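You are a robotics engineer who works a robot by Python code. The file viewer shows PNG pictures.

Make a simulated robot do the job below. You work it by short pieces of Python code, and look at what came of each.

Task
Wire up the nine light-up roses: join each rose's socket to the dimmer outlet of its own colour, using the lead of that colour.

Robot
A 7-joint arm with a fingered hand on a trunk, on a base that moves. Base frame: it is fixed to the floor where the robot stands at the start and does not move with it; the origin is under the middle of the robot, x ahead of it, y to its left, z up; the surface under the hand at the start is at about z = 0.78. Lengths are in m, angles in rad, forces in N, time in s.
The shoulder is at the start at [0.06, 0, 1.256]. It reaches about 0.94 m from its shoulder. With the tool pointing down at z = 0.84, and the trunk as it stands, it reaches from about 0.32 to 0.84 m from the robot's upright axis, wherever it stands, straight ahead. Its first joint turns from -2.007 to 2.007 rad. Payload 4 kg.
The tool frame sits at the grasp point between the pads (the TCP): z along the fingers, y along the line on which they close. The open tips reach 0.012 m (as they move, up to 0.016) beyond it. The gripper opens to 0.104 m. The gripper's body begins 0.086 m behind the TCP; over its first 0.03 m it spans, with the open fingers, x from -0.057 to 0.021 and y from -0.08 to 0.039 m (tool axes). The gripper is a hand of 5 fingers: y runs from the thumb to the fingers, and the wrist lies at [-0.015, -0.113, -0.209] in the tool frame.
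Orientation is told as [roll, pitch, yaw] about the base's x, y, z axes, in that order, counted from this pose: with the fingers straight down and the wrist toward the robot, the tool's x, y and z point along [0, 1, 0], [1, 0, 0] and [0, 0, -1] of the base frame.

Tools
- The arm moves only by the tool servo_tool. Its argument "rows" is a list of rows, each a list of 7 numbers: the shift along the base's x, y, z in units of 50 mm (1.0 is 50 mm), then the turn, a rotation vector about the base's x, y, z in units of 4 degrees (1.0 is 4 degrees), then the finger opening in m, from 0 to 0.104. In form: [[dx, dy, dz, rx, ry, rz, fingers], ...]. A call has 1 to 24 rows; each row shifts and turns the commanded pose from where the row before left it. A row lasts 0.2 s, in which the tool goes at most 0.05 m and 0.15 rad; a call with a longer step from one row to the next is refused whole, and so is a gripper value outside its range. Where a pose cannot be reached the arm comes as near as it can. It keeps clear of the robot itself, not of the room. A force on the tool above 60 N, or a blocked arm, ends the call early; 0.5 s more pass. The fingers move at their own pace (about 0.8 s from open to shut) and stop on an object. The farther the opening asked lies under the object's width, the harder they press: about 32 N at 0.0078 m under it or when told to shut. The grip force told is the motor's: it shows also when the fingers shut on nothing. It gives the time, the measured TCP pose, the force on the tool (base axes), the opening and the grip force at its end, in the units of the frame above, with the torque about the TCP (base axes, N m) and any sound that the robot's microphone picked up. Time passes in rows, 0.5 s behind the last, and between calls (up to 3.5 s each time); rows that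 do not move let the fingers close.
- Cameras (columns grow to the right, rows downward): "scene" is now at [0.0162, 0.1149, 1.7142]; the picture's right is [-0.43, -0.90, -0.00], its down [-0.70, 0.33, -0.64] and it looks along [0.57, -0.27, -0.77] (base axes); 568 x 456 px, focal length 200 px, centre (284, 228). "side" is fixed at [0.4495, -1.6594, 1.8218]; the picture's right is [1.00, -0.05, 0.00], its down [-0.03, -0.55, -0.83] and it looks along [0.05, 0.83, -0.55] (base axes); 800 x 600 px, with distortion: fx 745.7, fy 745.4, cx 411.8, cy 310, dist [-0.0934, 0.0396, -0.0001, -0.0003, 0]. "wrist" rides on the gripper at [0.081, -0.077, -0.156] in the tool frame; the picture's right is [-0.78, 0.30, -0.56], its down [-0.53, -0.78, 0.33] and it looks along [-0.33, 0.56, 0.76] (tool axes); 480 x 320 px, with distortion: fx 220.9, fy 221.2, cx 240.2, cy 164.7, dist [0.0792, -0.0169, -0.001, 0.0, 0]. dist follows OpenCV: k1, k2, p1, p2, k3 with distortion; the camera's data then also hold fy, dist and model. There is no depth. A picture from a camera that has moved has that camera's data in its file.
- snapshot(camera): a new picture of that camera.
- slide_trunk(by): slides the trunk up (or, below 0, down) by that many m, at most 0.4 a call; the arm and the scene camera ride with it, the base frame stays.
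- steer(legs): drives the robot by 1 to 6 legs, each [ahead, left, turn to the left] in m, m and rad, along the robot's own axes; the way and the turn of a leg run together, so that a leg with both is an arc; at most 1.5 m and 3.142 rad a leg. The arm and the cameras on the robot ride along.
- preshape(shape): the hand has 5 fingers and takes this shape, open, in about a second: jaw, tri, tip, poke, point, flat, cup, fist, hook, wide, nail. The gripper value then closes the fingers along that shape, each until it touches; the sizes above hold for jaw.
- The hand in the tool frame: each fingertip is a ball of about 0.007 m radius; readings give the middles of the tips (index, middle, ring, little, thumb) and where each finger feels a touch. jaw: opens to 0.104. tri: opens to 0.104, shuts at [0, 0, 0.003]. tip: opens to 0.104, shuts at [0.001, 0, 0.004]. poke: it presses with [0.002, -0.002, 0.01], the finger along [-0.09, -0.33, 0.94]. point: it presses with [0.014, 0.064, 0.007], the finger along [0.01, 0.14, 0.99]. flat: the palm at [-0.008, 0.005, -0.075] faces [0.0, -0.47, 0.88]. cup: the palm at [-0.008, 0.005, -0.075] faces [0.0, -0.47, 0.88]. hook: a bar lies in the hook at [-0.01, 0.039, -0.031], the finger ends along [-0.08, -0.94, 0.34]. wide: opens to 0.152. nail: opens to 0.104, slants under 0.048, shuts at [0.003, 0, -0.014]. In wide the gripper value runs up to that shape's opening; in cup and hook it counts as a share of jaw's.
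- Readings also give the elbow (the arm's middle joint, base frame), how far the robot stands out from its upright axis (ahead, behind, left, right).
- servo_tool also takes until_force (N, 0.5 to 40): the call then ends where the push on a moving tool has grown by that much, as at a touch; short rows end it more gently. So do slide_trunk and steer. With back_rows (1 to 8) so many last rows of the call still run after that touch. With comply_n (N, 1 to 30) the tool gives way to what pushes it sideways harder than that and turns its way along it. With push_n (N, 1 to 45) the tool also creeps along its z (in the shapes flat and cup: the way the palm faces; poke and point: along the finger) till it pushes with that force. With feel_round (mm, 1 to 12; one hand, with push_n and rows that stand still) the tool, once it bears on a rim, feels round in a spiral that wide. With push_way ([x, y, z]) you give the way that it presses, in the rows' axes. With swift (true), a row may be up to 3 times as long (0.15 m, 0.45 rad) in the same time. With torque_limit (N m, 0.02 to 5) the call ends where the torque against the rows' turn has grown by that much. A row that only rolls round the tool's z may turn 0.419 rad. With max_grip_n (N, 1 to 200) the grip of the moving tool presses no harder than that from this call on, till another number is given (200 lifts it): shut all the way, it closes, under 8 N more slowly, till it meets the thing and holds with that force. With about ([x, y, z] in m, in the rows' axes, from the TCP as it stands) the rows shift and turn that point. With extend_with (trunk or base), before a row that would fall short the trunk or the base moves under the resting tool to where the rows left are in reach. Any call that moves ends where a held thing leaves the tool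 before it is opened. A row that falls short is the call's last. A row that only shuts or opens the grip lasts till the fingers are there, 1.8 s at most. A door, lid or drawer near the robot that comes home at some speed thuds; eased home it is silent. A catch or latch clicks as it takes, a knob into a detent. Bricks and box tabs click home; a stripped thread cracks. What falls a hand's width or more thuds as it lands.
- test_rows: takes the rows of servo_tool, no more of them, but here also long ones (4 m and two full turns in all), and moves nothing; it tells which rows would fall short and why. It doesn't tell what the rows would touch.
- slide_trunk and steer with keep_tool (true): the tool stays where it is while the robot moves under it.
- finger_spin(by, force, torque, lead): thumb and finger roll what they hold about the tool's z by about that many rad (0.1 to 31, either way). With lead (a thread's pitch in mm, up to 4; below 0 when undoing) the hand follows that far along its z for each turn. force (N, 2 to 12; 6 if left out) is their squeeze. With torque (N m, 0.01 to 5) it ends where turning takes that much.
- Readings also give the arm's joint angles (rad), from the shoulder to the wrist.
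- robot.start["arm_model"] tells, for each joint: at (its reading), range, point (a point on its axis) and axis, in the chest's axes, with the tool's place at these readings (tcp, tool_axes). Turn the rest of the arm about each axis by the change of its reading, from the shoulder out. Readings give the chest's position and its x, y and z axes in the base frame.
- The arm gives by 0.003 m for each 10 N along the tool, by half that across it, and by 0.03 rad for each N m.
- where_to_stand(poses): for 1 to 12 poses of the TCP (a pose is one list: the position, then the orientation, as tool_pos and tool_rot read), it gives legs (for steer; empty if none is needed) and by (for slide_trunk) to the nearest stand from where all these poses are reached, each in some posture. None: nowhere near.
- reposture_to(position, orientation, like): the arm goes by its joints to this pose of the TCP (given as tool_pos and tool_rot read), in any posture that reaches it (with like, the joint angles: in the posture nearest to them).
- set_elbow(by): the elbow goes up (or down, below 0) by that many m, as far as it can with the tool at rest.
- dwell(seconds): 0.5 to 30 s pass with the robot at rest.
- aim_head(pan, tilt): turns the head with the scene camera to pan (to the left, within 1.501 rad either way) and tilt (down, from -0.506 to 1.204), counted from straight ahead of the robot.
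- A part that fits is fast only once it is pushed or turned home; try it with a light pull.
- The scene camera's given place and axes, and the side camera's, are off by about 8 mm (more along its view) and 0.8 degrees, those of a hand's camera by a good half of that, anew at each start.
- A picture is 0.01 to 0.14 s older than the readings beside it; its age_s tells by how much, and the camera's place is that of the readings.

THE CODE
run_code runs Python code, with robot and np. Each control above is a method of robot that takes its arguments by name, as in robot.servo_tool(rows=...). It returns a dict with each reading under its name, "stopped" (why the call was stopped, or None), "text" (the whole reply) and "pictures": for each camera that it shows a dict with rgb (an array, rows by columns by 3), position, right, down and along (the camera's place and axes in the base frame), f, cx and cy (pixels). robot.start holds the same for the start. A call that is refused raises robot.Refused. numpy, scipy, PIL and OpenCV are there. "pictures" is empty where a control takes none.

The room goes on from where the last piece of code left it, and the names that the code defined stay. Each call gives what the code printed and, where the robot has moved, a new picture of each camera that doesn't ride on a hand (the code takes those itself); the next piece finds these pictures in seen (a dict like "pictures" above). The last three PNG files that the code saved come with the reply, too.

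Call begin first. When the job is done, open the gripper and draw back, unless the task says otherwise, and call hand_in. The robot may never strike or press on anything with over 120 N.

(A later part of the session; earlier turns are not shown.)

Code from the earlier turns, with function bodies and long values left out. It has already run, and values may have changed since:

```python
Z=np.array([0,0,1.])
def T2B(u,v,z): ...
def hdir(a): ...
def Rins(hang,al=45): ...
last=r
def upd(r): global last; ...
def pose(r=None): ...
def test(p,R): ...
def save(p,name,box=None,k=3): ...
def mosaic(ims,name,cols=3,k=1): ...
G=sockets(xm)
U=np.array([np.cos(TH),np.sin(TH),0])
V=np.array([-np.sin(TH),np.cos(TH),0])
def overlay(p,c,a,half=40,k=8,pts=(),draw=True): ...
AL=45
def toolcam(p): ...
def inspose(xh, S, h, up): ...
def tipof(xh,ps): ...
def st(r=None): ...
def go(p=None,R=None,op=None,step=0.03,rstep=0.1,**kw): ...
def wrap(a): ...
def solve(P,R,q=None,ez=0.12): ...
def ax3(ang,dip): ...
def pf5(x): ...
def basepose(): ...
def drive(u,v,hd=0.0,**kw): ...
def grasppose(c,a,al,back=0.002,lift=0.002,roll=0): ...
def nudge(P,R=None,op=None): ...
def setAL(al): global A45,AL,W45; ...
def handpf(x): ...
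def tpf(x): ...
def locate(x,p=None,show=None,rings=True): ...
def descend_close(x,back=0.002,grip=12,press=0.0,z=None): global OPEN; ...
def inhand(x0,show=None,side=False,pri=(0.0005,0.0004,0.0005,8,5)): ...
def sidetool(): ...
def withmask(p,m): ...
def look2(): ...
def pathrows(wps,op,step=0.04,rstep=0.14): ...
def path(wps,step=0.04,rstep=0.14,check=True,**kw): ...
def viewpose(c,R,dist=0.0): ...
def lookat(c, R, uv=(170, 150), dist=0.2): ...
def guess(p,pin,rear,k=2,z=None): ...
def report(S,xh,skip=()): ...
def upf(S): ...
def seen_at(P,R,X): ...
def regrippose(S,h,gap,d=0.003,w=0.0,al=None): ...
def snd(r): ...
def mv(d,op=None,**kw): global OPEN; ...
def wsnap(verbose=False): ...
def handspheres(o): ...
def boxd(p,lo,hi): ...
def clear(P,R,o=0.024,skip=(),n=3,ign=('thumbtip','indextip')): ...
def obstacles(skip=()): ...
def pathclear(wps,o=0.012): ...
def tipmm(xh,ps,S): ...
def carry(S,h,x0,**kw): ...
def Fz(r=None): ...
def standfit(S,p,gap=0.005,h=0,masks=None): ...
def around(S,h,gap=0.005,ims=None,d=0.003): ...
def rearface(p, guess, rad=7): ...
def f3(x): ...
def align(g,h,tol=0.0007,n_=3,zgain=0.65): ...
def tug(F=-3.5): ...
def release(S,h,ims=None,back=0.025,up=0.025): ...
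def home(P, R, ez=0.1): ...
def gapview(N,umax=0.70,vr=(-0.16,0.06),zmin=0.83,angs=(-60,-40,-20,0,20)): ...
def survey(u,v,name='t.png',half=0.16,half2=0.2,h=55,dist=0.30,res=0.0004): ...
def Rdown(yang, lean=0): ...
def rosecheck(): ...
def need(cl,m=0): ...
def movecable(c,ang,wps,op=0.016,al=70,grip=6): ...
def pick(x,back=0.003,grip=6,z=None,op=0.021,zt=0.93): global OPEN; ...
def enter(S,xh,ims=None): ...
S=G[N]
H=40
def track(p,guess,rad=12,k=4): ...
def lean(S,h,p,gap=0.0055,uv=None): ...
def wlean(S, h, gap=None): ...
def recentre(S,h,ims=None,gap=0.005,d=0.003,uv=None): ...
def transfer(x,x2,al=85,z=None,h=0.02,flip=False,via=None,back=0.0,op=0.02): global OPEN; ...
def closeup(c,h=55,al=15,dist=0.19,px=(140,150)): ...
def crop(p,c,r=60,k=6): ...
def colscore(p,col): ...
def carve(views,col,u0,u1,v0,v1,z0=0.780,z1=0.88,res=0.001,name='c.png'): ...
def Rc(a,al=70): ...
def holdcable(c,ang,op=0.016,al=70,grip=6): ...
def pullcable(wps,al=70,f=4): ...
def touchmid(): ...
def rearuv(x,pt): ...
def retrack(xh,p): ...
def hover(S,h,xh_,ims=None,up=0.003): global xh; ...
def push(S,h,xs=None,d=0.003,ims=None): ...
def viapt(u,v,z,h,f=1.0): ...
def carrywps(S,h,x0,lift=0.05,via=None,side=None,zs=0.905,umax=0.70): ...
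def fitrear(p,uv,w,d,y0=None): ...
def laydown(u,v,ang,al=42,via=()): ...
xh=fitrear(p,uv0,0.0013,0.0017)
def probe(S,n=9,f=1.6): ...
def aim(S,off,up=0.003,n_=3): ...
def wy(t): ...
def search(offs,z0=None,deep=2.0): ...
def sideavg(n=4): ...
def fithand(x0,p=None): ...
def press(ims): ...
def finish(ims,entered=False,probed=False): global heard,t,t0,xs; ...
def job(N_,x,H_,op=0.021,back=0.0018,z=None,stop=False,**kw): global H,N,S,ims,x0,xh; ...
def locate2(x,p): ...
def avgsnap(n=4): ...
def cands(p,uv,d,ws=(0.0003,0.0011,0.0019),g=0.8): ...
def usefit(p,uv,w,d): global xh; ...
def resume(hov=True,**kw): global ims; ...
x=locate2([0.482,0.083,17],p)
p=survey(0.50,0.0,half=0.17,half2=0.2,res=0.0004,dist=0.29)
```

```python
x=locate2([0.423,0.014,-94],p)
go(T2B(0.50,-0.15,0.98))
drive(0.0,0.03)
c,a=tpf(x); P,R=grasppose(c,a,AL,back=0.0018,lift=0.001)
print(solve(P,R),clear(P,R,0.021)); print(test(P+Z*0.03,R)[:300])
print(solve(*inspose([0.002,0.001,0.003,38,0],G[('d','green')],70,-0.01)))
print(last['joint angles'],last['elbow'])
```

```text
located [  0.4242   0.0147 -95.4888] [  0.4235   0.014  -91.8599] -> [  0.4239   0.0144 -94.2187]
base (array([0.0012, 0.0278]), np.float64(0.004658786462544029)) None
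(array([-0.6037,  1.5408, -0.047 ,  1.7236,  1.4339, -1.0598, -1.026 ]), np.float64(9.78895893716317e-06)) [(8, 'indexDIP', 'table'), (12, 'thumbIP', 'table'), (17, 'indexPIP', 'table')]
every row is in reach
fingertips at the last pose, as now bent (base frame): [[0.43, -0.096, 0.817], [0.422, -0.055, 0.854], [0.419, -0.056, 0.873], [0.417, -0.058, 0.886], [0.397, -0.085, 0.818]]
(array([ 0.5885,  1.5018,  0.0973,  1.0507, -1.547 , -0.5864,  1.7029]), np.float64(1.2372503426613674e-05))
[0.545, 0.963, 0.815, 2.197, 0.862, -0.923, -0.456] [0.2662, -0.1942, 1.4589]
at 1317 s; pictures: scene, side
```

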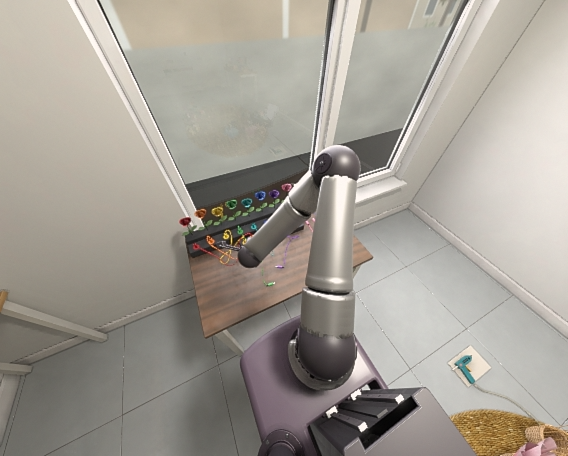

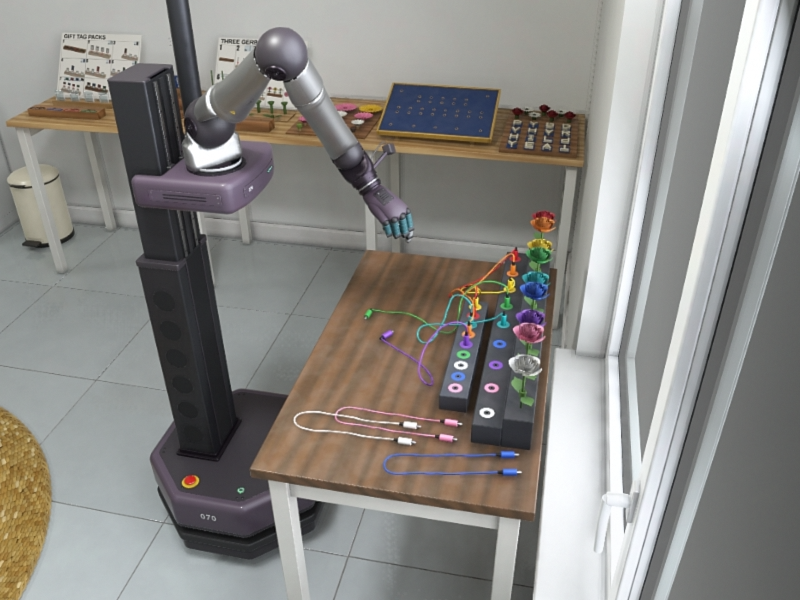

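```python
r=upd(robot.set_elbow(by=0.15)); print(r['joint angles'])
p=survey(0.48,0.02,half=0.08,half2=0.06,res=0.0002,dist=0.27)
x=locate2(x,p)
job(('d','green'),x,70,via=[(T2B(0.50,-0.07,0.915),Rins(75,AL),0.035),(T2B(0.60,-0.17,0.935),Rins(70,AL),0.035)],zs=0.93)
```

```text
[0.138, 0.752, 0.354, 2.197, 0.799, -0.644, -0.103]
located [  0.4241   0.0146 -95.4274] [  0.4232   0.0152 -92.0068] -> [  0.4238   0.0148 -94.2302]
clearance (7, 'indextip', 'dimmer')
clearance (8, 'indexDIP', 'table')
clearance (28, 'indexDIP', 'table')
STOPPED: stopped in row 9: the force on the tool changed by as much as was asked; the commanded pose now lies on the row's line, as far along as the tool got
t 1327.2 uvz [0.4247 0.0211 0.7907] F [ 0.7 -0.1 -0.3] op 0.0196 grip 0.1 tips [[0.0001, 0.0181, 0.0039], [-0.0002, -0.0187, 0.0038]] touch [None, None, None, None, [0.0036, -0.0215, 0.0126]] 
t 1328.3 uvz [0.425  0.0209 0.791 ] F [ 0.2 -0.2  1.1] op 0.0066 grip 2.6 tips [[0.0009, 0.0096, 0.0038], [0.0002, -0.0122, 0.0027]] touch [[0.0018, 0.007, 0.0055], None, None, None, [0.0015, -0.0066, 0.0044]] 
at the pick w,y,d [ 0.0016 -0.0008  0.0034]
clearance (16, 'indexDIP', 'table')
t 1335.9 uvz [ 0.6718 -0.1896  0.867 ] F [ 0.1  0.  -0.5] op 0.0082 grip 2.5 tips [[0.0009, 0.0096, 0.0038], [-0.0002, -0.0132, 0.0039]] touch [[0.0016, 0.0049, 0.0051], None, None, None, [0.0005, -0.0068, 0.0042]] 
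in hand [ 0.002   0.0004  0.0034 37.3933  0.0811] 15.2 touch mid -0.0009499999999999999
   tracked: y 0.2 mm (touch mid -1.1), angle 37.0, match 0.97
   hover 2 rings; tip [0.3 0.4 3.7] readings [0.7 0.6 2.5]
t 1337.3 uvz [ 0.6873 -0.1541  0.8516] F [0.5 0.  0.1] op 0.008 grip 3.1 tips [[0.0009, 0.0096, 0.0038], [-0.0002, -0.0132, 0.0039]] touch [[0.0024, 0.0053, 0.0042], None, None, None, [0.0004, -0.0075, 0.0043]] 
   probe: stopped True tip [ 0.   0.8 -2. ] readings [-0.3  1.1 -2.2] F 0.9
   tracked: y 0.9 mm (touch mid -0.4), angle 38.3, match 0.90
   tracked: y 0.9 mm (touch mid -1.6), angle 38.3, match 0.91
   2.5 N: tip [ 1.2  0.2 -2.7] rear off axis, off pinch, pinch y, gap [ 0.8  1.7 -0.   7.9]
   tracked: y 1.8 mm (touch mid -0.3), angle 38.9, match 0.92
   5.2 N: tip [ 0.3  0.3 -3.7] rear off axis, off pinch, pinch y, gap [-0.5  1.4  0.1  8.8]
Traceback (most recent call last):
  File "code144", line 4, in <module>
    job(('d','green'),x,70,via=[(T2B(0.50,-0.07,0.915),Rins(75,AL),0.035),(T2B(0.60,-0.17,0.935),Rins(70,AL),0.035)],zs=0.93)
    ~~~^^^^^^^^^^^^^^^^^^^^^^^^^^^^^^^^^^^^^^^^^^^^^^^^^^^^^^^^^^^^^^^^^^^^^^^^^^^^^^^^^^^^^^^^^^^^^^^^^^^^^^^^^^^^^^^^^^^^^^
  File "code136", line 40, in job
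    if not stop: finish(ims)
                 ~~~~~~^^^^^
  File "code136", line 24, in finish
    if not (t[2]<-4.5 and abs(wl[0])<3.2): raise Halt('entry unsure')
                                           ^^^^^^^^^^^^^^^^^^^^^^^^^^
Halt: entry unsure
at 1343 s; pictures: scene, side, t.png, m.png
```

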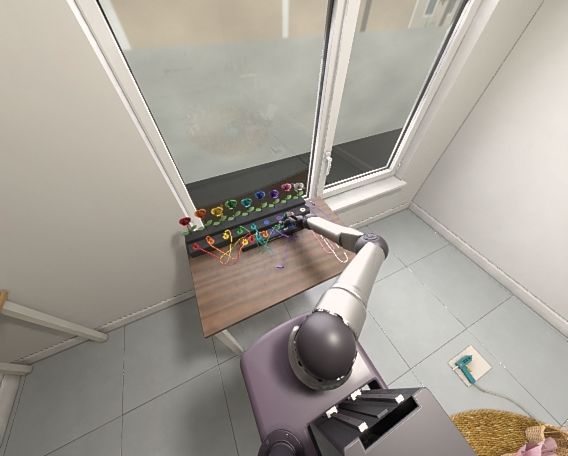

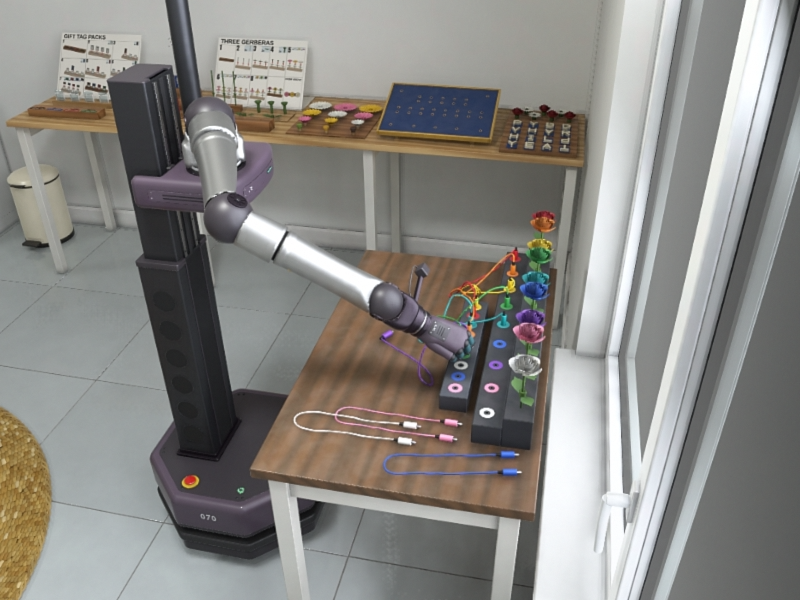

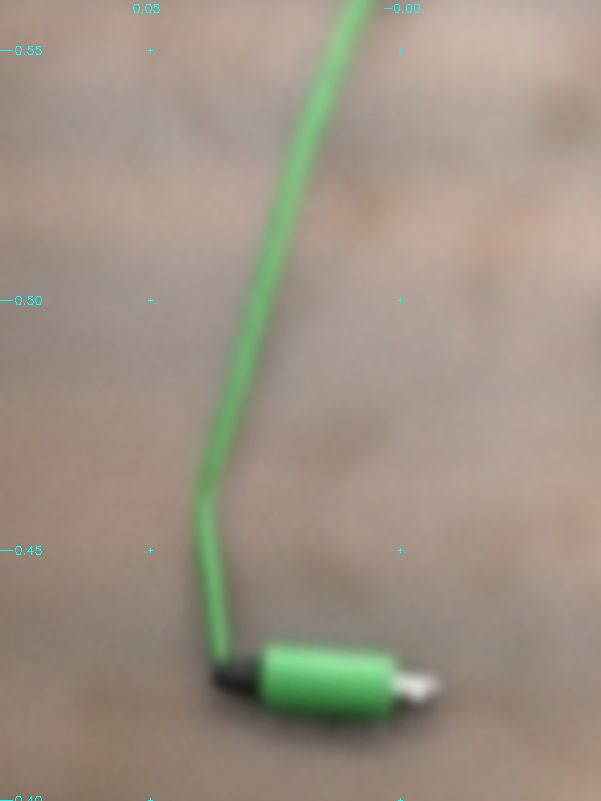

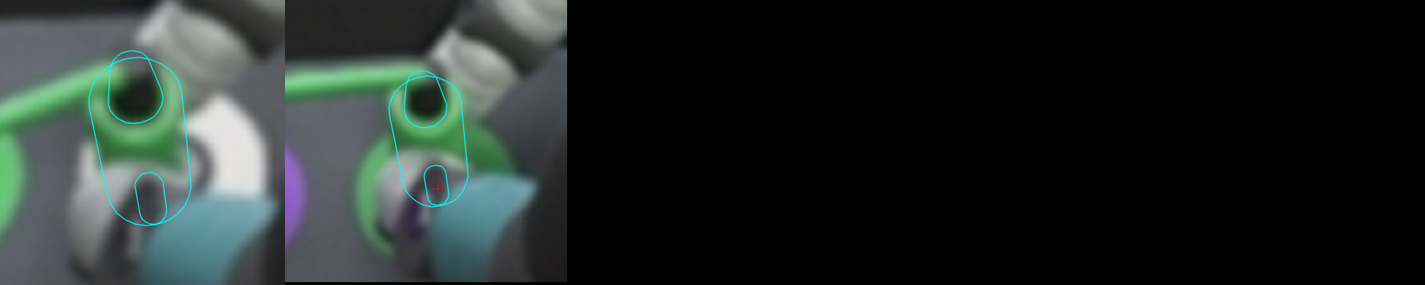

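```python
def search(offs,z0,deep=1.3):
    for o in offs:
        aim(S,(hdir(H)*o[0]+hdir(H-90)*o[1])*1e-3,up=0.004+z0*1e-3,n_=4)
        stp,t,p,vp=probe(S,9); tz=(t[2]+tipmm(xh,pose(),S)[2])/2; print('  aimed',o,'-> w,y,z',wy(t),'z %.1f'%tz)
        if not stp or tz<z0-deep: return True,p,vp
    return False,p,vp
ims=[crop(sideavg(),S+Z*0.004-U*0.003,14,14)]
mv(Z*0.007); p,vp,n=wsnap(); xh=retrack(xh,p); print(xh)
ok,p,vp=search([(-1.3,-1.3),(-1.6,1.3),(1.2,-1.6),(1.6,1.6)],z0=-2.1)
print(ok); mosaic(ims+[overlay(toolcam(p),*handpf(xh),28,7,pts=[vp[1].T@(S-vp[0])]),crop(sideavg(),S+Z*0.004-U*0.003,14,14)],'m.png',3)
```

```text
tracked: y -0.2 mm (touch mid -1.1), angle 36.1, match 0.91
[ 0.002  -0.0002  0.0034 36.0739  0.0811]
   probe: stopped True tip [-0.8 -0.8 -3.4] readings [-0.2 -1.8 -3.4] F -0.1
   tracked: y 0.0 mm (touch mid -1.1), angle 36.5, match 0.93
  aimed (-1.3, -1.3) -> w,y,z [-1.  -0.5 -3.4] z -3.4
   probe: stopped True tip [ 0.1 -2.1 -3.3] readings [ 0.2 -1.6 -3.8] F 1.2
   tracked: y 1.9 mm (touch mid -0.4), angle 37.7, match 0.91
  aimed (-1.6, 1.3) -> w,y,z [-1.9  0.8 -3.3] z -3.5
True
at 1354 s; pictures: scene, side, m.png
```

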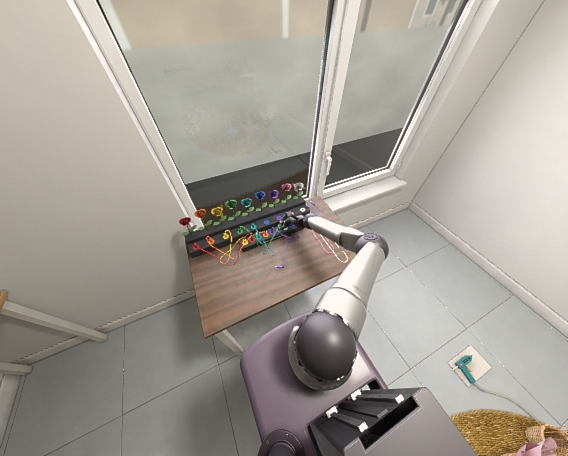

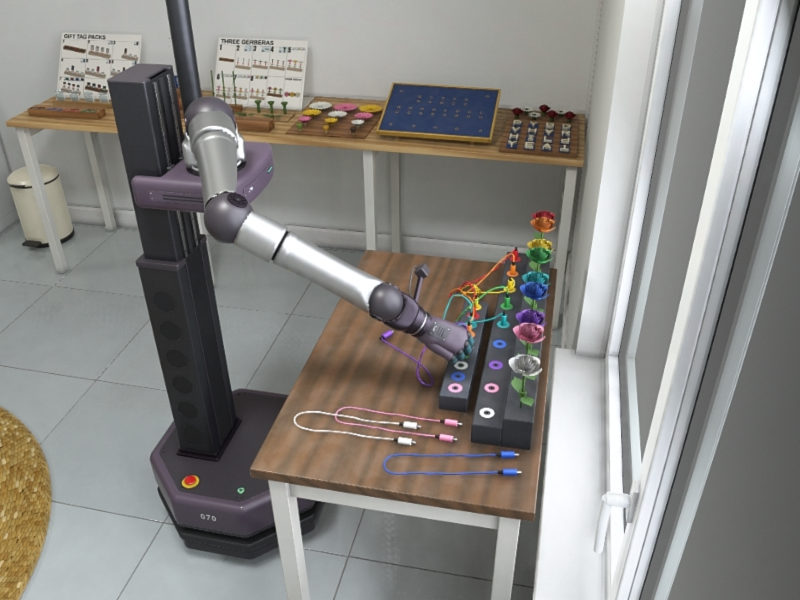

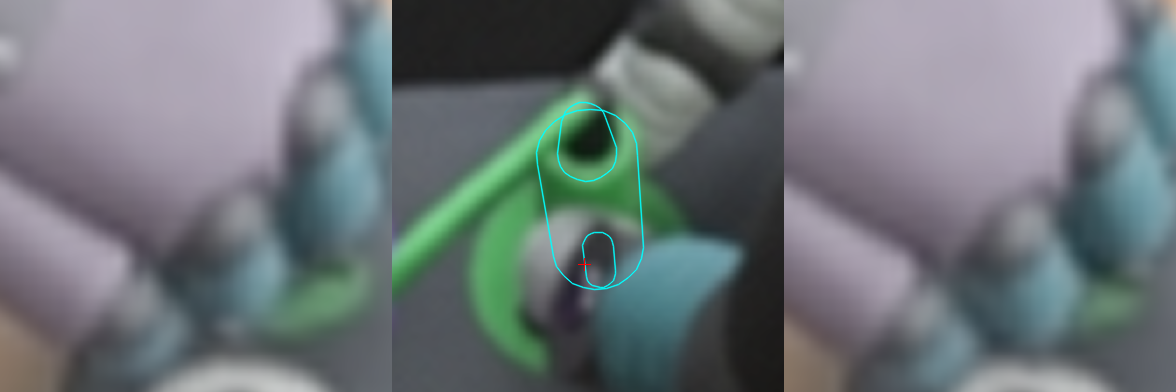

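```python
ok,p,vp=search([(-1.2,-1.0)],z0=-2.1,deep=1.0); print(ok)
ims=[]; t,wl=press(ims); mosaic(ims,'m.png',2)
```

```text
probe: stopped True tip [-0.9 -1.6 -3.2] readings [-0.3 -1.1 -3.1] F 0.8
   tracked: y 1.2 mm (touch mid 0.1), angle 36.4, match 0.91
  aimed (-1.2, -1.0) -> w,y,z [-1.8 -0.3 -3.2] z -3.2
True
   tracked: y 0.3 mm (touch mid -0.1), angle 39.7, match 0.93
   2.3 N: tip [-1.5 -0.6 -5.5] rear off axis, off pinch, pinch y, gap [-1.8  2.3 -0.4  3.8]
   tracked: y 1.7 mm (touch mid -0.1), angle 42.5, match 0.93
   4.5 N: tip [-1.7 -0.3 -7.6] rear off axis, off pinch, pinch y, gap [-2.2  2.1 -0.1  4.6]
at 1362 s; pictures: scene, side, m.png
```

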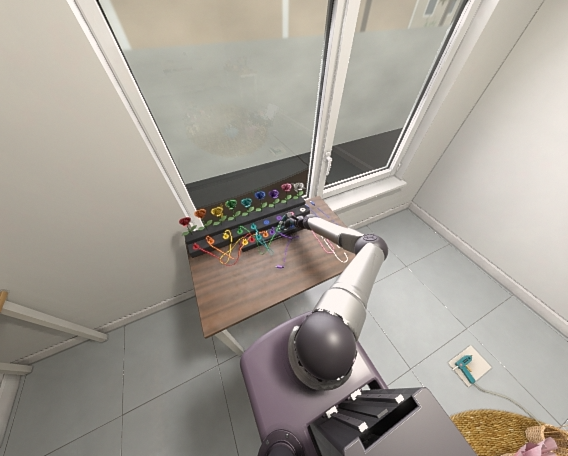

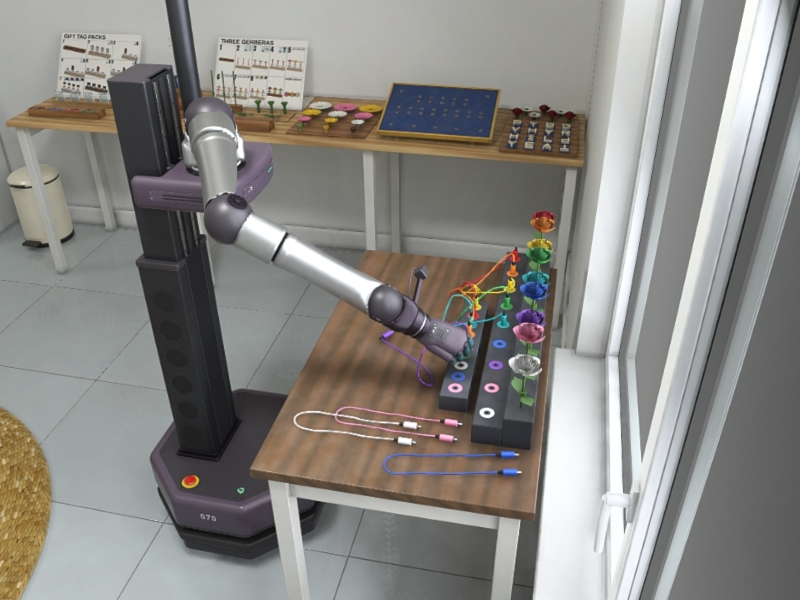

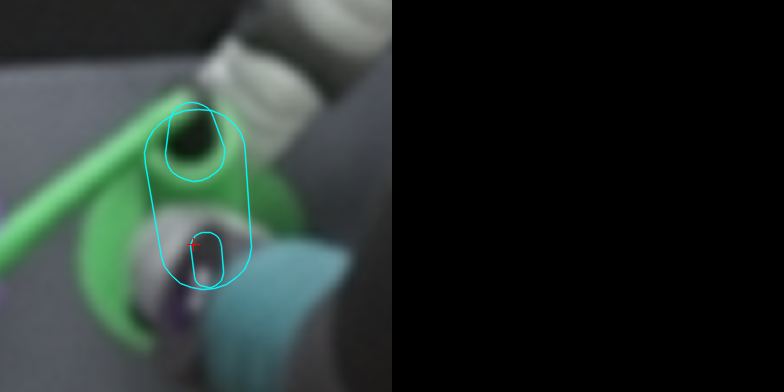

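```python
resume(hov=False,entered=True)
```

```text
lean w,y deg [-3.4 -0.7] match 0.93
   pinch off by w,y,z [ 3.4 -0.2  2.8]
   pinch off by w,y,z [1.  0.1 1.7]
   pinch off by w,y,z [ 1.  -0.   0.5]
   pinch off by w,y,z [-0.2  0.2 -0.2]
   rear face off axis -0.8, off pinch -0.6, pinch y -0.5, gap 0.7 mm; match 0.90
t 1368.6 uvz [ 0.6871 -0.1534  0.8432] F [ 0.2  0.3 -0. ] op 0.0059 grip 20.4 tips [[0.0018, 0.0093, 0.003], [-0.0004, -0.0117, 0.0032]] touch [[0.0003, 0.0053, 0.0045], None, None, None, [0.0015, -0.0068, 0.0024]] 
push (mm over seated/N/lean mm(Fw,Fy)): 3.7/2.5/-1.3(-0.3,-0.2), 4.3/6.3/0.2(-0.3,-0.7), 2.6/8.3/0.7(-0.7,-0.4), 2.1/9.4/-0.2(-0.6,0.3), 1.6/10.8/0.3(-0.2,0.2), -1.1/8.2/0.5(-1.1,0.9) SNAP, -1.3/7.8/0.4(-1.0,0.2), -2.0/9.8/0.1(-1.0,-1.0), -2.3/12.4/0.1(-0.9,-1.8), -2.5/15.1/0.1(-0.5,-2.2) ['heard: snap']
t 1377.6 uvz [ 0.6897 -0.1536  0.8373] F [-2.3  0.3 15.1] op 0.0061 grip 20.0 tips [[0.0018, 0.0093, 0.003], [0.0022, -0.0131, 0.0018]] touch [[0.0021, 0.0055, 0.0042], None, None, None, [0.0022, -0.0067, 0.003]] 
pose error [0.0048 0.    ]
DONE 11 ('d', 'green')
at 1382 s; pictures: scene, side, m.png
```

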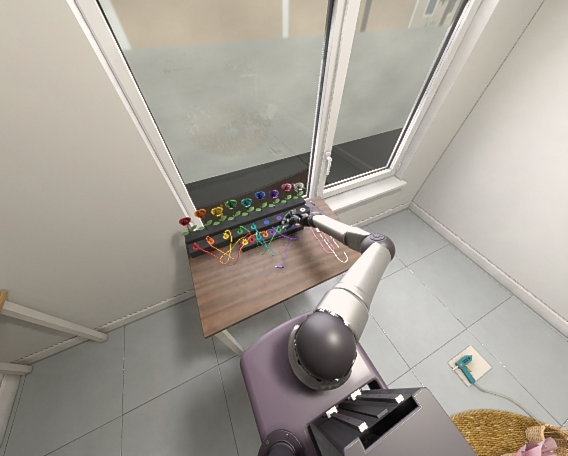

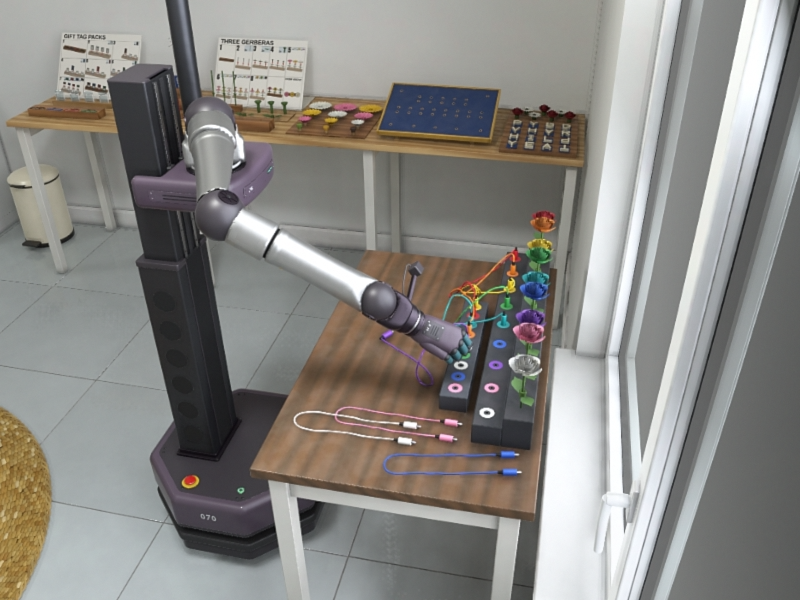

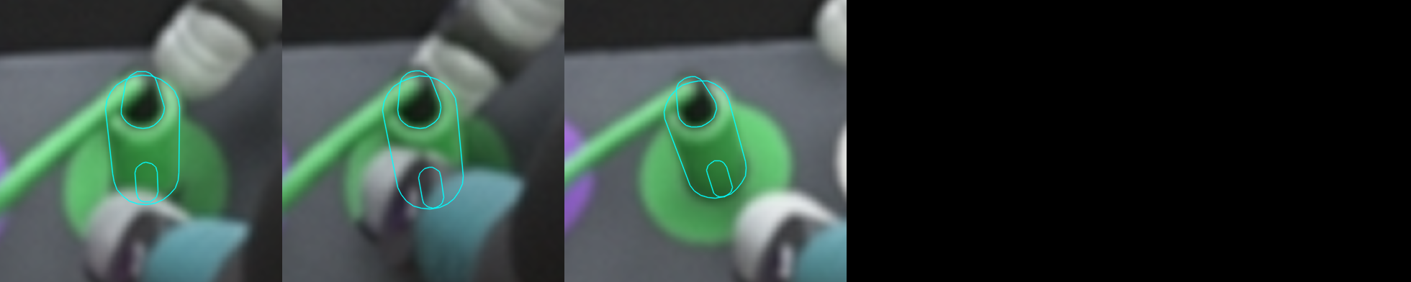

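```python
def hover(S,h,xh_,ims=None,up=0.003):
    global xh
    xh=xh_; S_=S-hdir(h)*0.0009-hdir(h-90)*0.0004
    p,vp,n=wsnap(); dt=tipof(xh,vp)-tipof(xh,pose())
    P,R=inspose(xh,S_-dt*0.7,h,up); path([(P+Z*0.012,R,0.02),(P,R,0.012)],check=False)
    for i in range(4):
        p,vp,n=wsnap(); xh=retrack(xh,p); e=S_+Z*up-tipof(xh,vp); print('   hover',n,'rings; tip w,y,z',wy(tipmm(xh,vp,S)),'readings',wy(tipmm(xh,pose(),S)))
        if np.linalg.norm(e[:2])<0.0007 or i==3: break
        mv(e*0.65)
    st()
    if ims is not None: ims.append(overlay(toolcam(p),*handpf(xh),33,6,pts=[vp[1].T@(S-vp[0])]))
    return vp
go(pose()[0]-U*0.01-V*0.02+Z*0.06)
go(T2B(0.56,-0.10,0.98),Rins(55,15),rstep=0.14,step=0.045)
r=upd(robot.set_elbow(by=0.3)); print(r['joint angles'],r['elbow'])
drive(0.04,-0.36)
p=survey(0.58,-0.16,half=0.2,half2=0.23,res=0.0005); save(p,'w.png',k=2.5)
```

```text
[0.325, 0.787, 0.003, 1.96, -0.065, -0.297, 0.443] [0.275, -0.1195, 1.5043]
base (array([ 0.0412, -0.3535]), np.float64(0.003658786462544028)) None
at 1390 s; pictures: scene, side, t.png, w.png
```

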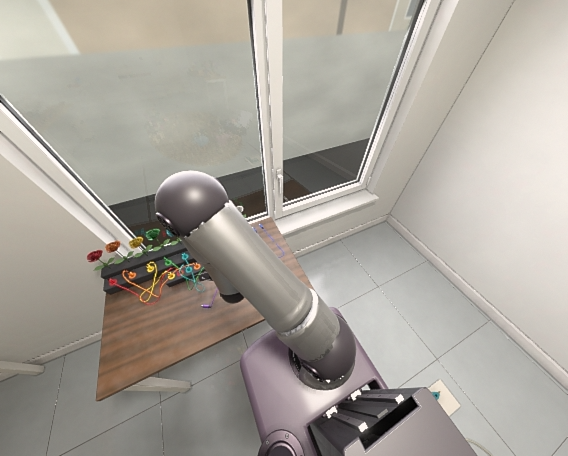

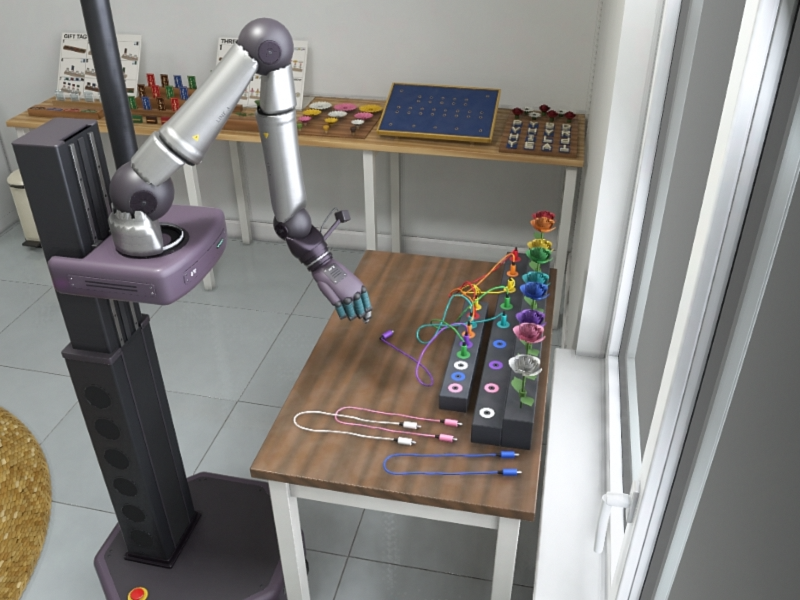

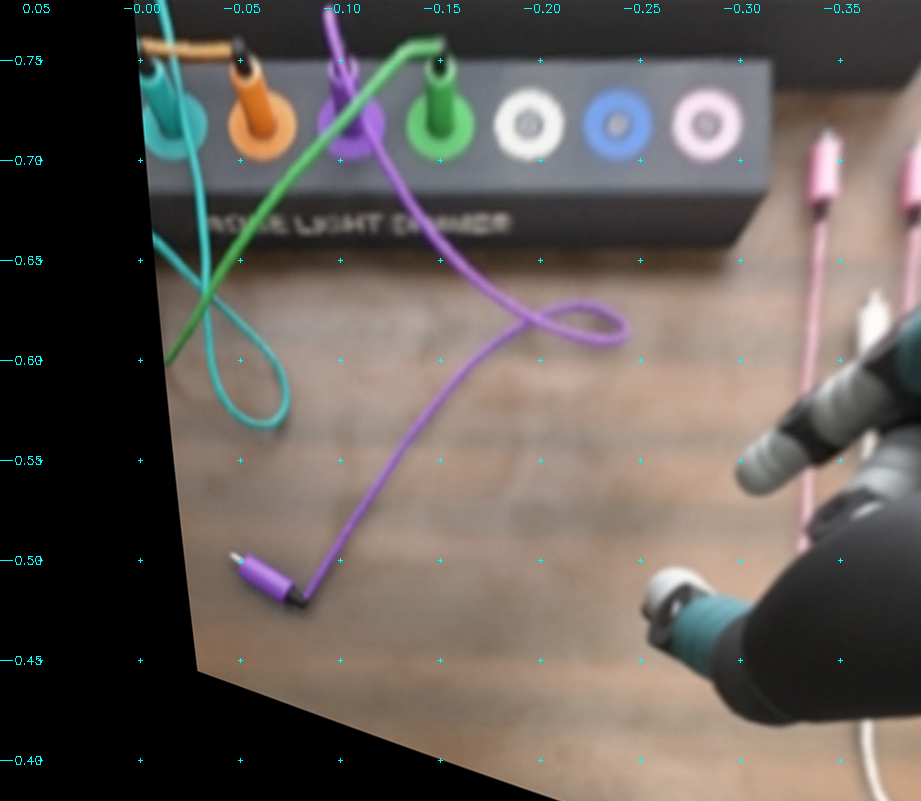

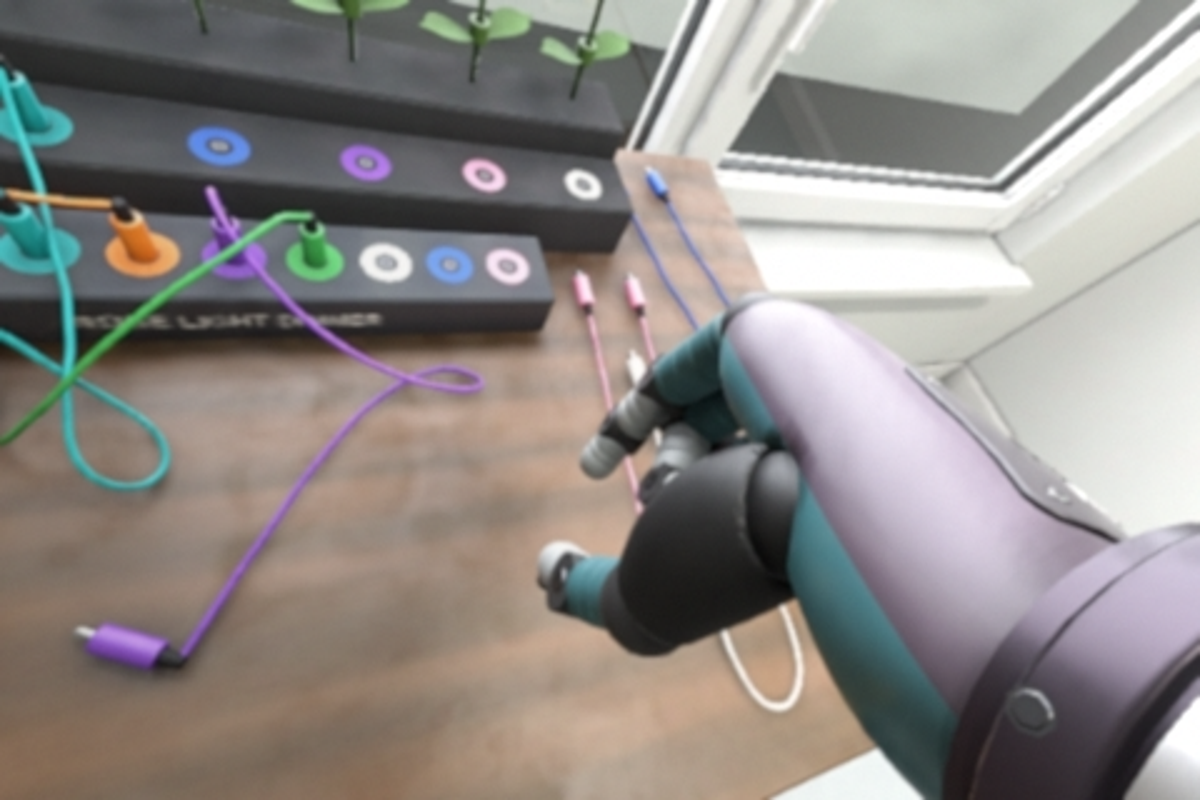

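```python
drive(0.04,-0.43)
p=survey(0.63,-0.41,half=0.1,half2=0.1,res=0.00025,dist=0.27)
sh=[]; x=locate2([0.612,-0.416,0],p); mosaic([overlay(p,*tpf(x),40,6)],'l.png',1)
job(('d','white'),x,70,op=0.020,via=[(T2B(0.60,-0.36,0.915),None,0.035),(T2B(0.61,-0.27,0.92),Rins(70,AL),0.035)])
```

```text
base (array([ 0.0395, -0.4286]), np.float64(0.003658786462544028)) None
located [ 0.6113 -0.4146 -0.3436] [ 0.6096 -0.4146 -0.8926] -> [ 0.6107 -0.4146 -0.5357]
clearance (7, 'indextip', 'dimmer')
clearance (8, 'indexDIP', 'table')
clearance (28, 'indexDIP', 'table')
STOPPED: stopped in row 12: the force on the tool changed by as much as was asked; the commanded pose now lies on the row's line, as far along as the tool got
t 1402.5 uvz [ 0.6033 -0.4129  0.7894] F [-0.2 -0.5  1.8] op 0.0196 grip 0.1 tips [[0.0, 0.0173, 0.0034], [0.0006, -0.0188, 0.0025]] touch [[0.0026, 0.0183, 0.0129], None, None, None, None] 
t 1404.0 uvz [ 0.6043 -0.4118  0.7905] F [0.2 0.7 2.2] op 0.0083 grip 5.7 tips [[0.0014, 0.0104, 0.0034], [-0.0003, -0.0126, 0.0032]] touch [[0.002, 0.0083, 0.0072], None, None, None, [0.0012, -0.0071, 0.0028]] 
at the pick w,y,d [ 0.0011 -0.0028  0.0037]
clearance (15, 'indexDIP', 'table')
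t 1411.1 uvz [ 0.6742 -0.2285  0.8672] F [0.  0.  0.7] op 0.0065 grip 2.9 tips [[0.0021, 0.0099, 0.0042], [-0.0003, -0.0126, 0.0032]] touch [[0.0026, 0.0057, 0.0049], None, None, None, [0.002, -0.007, 0.0032]] 
in hand [ 0.0018 -0.0003  0.0037 36.9248 -0.0851] 7.9 touch mid -0.00065
   tracked: y -0.3 mm (touch mid -0.9), angle 36.9, match 1.00
   hover 2 rings; tip w,y,z [-0.6  0.   2.7] readings [ 0.8 -0.2  2.6]
t 1412.8 uvz [ 0.687  -0.1937  0.852 ] F [-0.4 -0.2 -0.8] op 0.0065 grip 2.9 tips [[0.0021, 0.0099, 0.0042], [-0.0003, -0.0126, 0.0032]] touch [[0.0017, 0.0052, 0.0051], None, None, None, [0.0018, -0.007, 0.0042]] 
   probe: stopped True tip [-0.5 -0.1 -3.2] readings [ 0.9 -0.7 -2.6] F 1.1
   tracked: y -0.6 mm (touch mid -0.5), angle 37.7, match 0.99
   tracked: y -0.4 mm (touch mid -0.7), angle 39.3, match 0.99
   1.9 N: tip [-0.6 -0.2 -4.5] rear off axis, off pinch, pinch y, gap [-0.1  2.4 -0.2  3.5]
   tracked: y 1.0 mm (touch mid -0.9), angle 40.9, match 0.99
   4.5 N: tip [-0.7  0.4 -6.8] rear off axis, off pinch, pinch y, gap [-0.8  1.8  0.4  5. ]
   lean w,y deg [-1.5 -2.2] match 0.99
   pinch off by w,y,z [2.9 0.2 2. ]
   pinch off by w,y,z [ 0.7 -0.4  1.5]
   pinch off by w,y,z [ 0.3 -0.3  0.6]
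   rear face off axis -0.2, off pinch -0.7, pinch y -0.6, gap -0.0 mm; match 0.98
t 1424.5 uvz [ 0.6878 -0.1913  0.8444] F [0.5 0.2 0.1] op 0.0049 grip 9.0 tips [[0.0013, 0.0089, 0.0054], [-0.0007, -0.012, 0.0032]] touch [[-0.0006, 0.005, 0.0038], None, None, None, [-0.0003, -0.0068, 0.0018]] 
push (mm over seated/N/lean mm(Fw,Fy)): 3.7/2.0/-0.6(0.1,1.0), 3.5/4.3/-2.2(0.7,0.7), 2.8/6.9/-1.4(0.2,0.5), 1.3/9.2/0.2(-0.3,0.5), 0.2/10.6/1.1(-0.5,1.0), -2.5/7.8/0.7(-0.6,0.5) SNAP, -3.7/7.7/0.0(-0.3,0.8), -4.2/10.2/0.0(0.3,-0.2), -3.9/11.7/0.0(0.2,0.3), -4.1/13.9/0.0(-0.1,0.0) ['heard: snap']
t 1434.1 uvz [ 0.6893 -0.1919  0.8357] F [-0.  -0.1 13.9] op 0.0052 grip 19.9 tips [[0.0008, 0.0101, 0.0036], [0.0004, -0.0125, 0.002]] touch [[0.0007, 0.0051, 0.0035], None, None, None, [-0.0003, -0.0066, 0.0014]] 
pose error [0.0043 0.002 ]
DONE 12 ('d', 'white')
at 1438 s; pictures: scene, side, t.png, l.png, m.png
```

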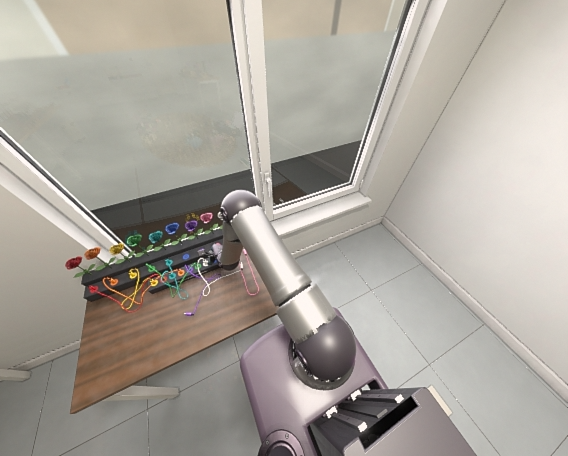

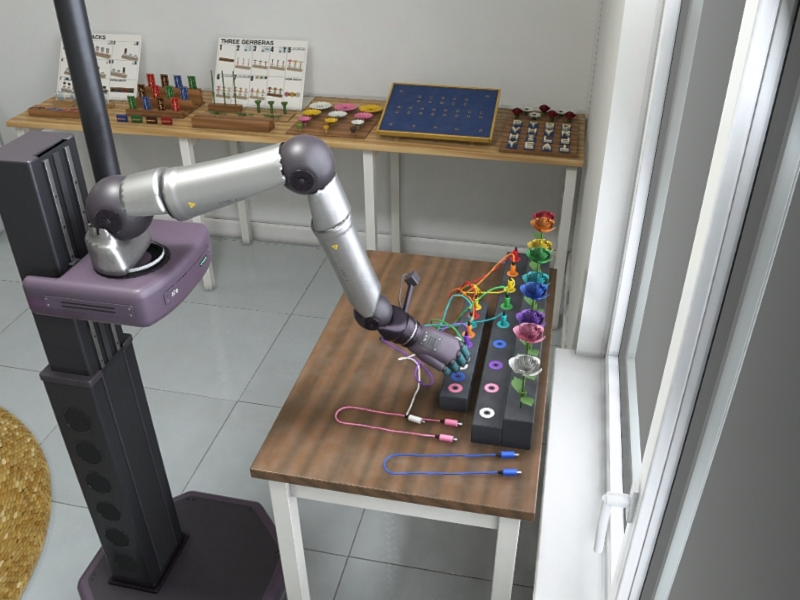

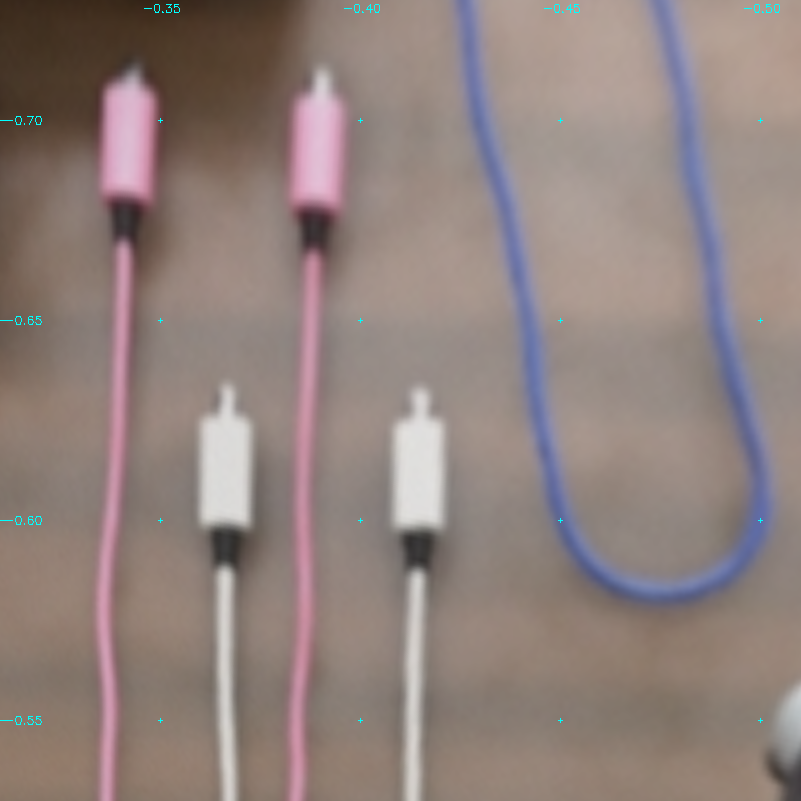

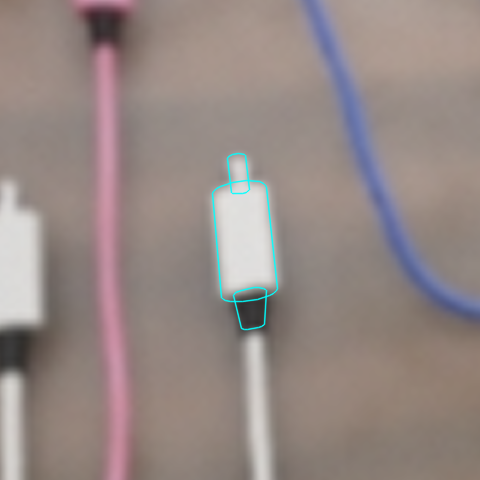

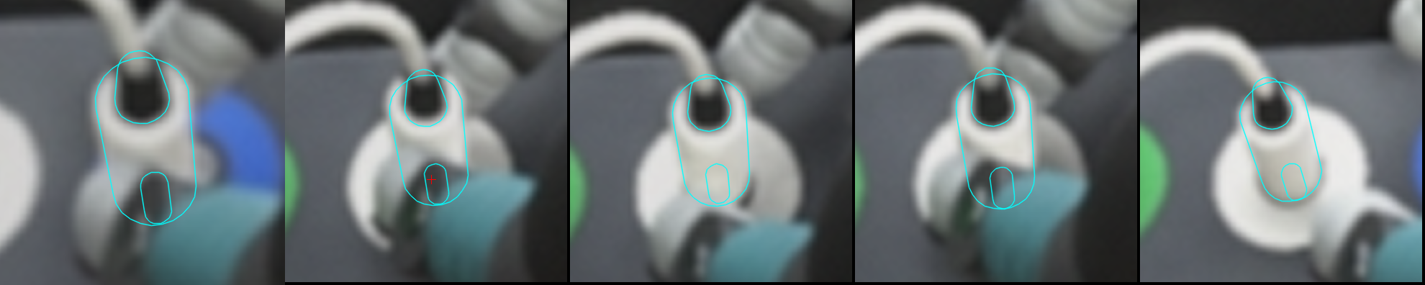

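```python
go(pose()[0]-V*0.02+Z*0.07)
p=survey(0.60,-0.22,half=0.2,half2=0.23,res=0.0005); save(p,'w.png',k=2.5)
p2=survey(0.62,-0.35,half=0.12,half2=0.14,res=0.0003,name='t2.png',dist=0.27)
```

```text
pose error [0.0032 0.0097]
at 1444 s; pictures: scene, side, t.png, w.png, t2.png
```

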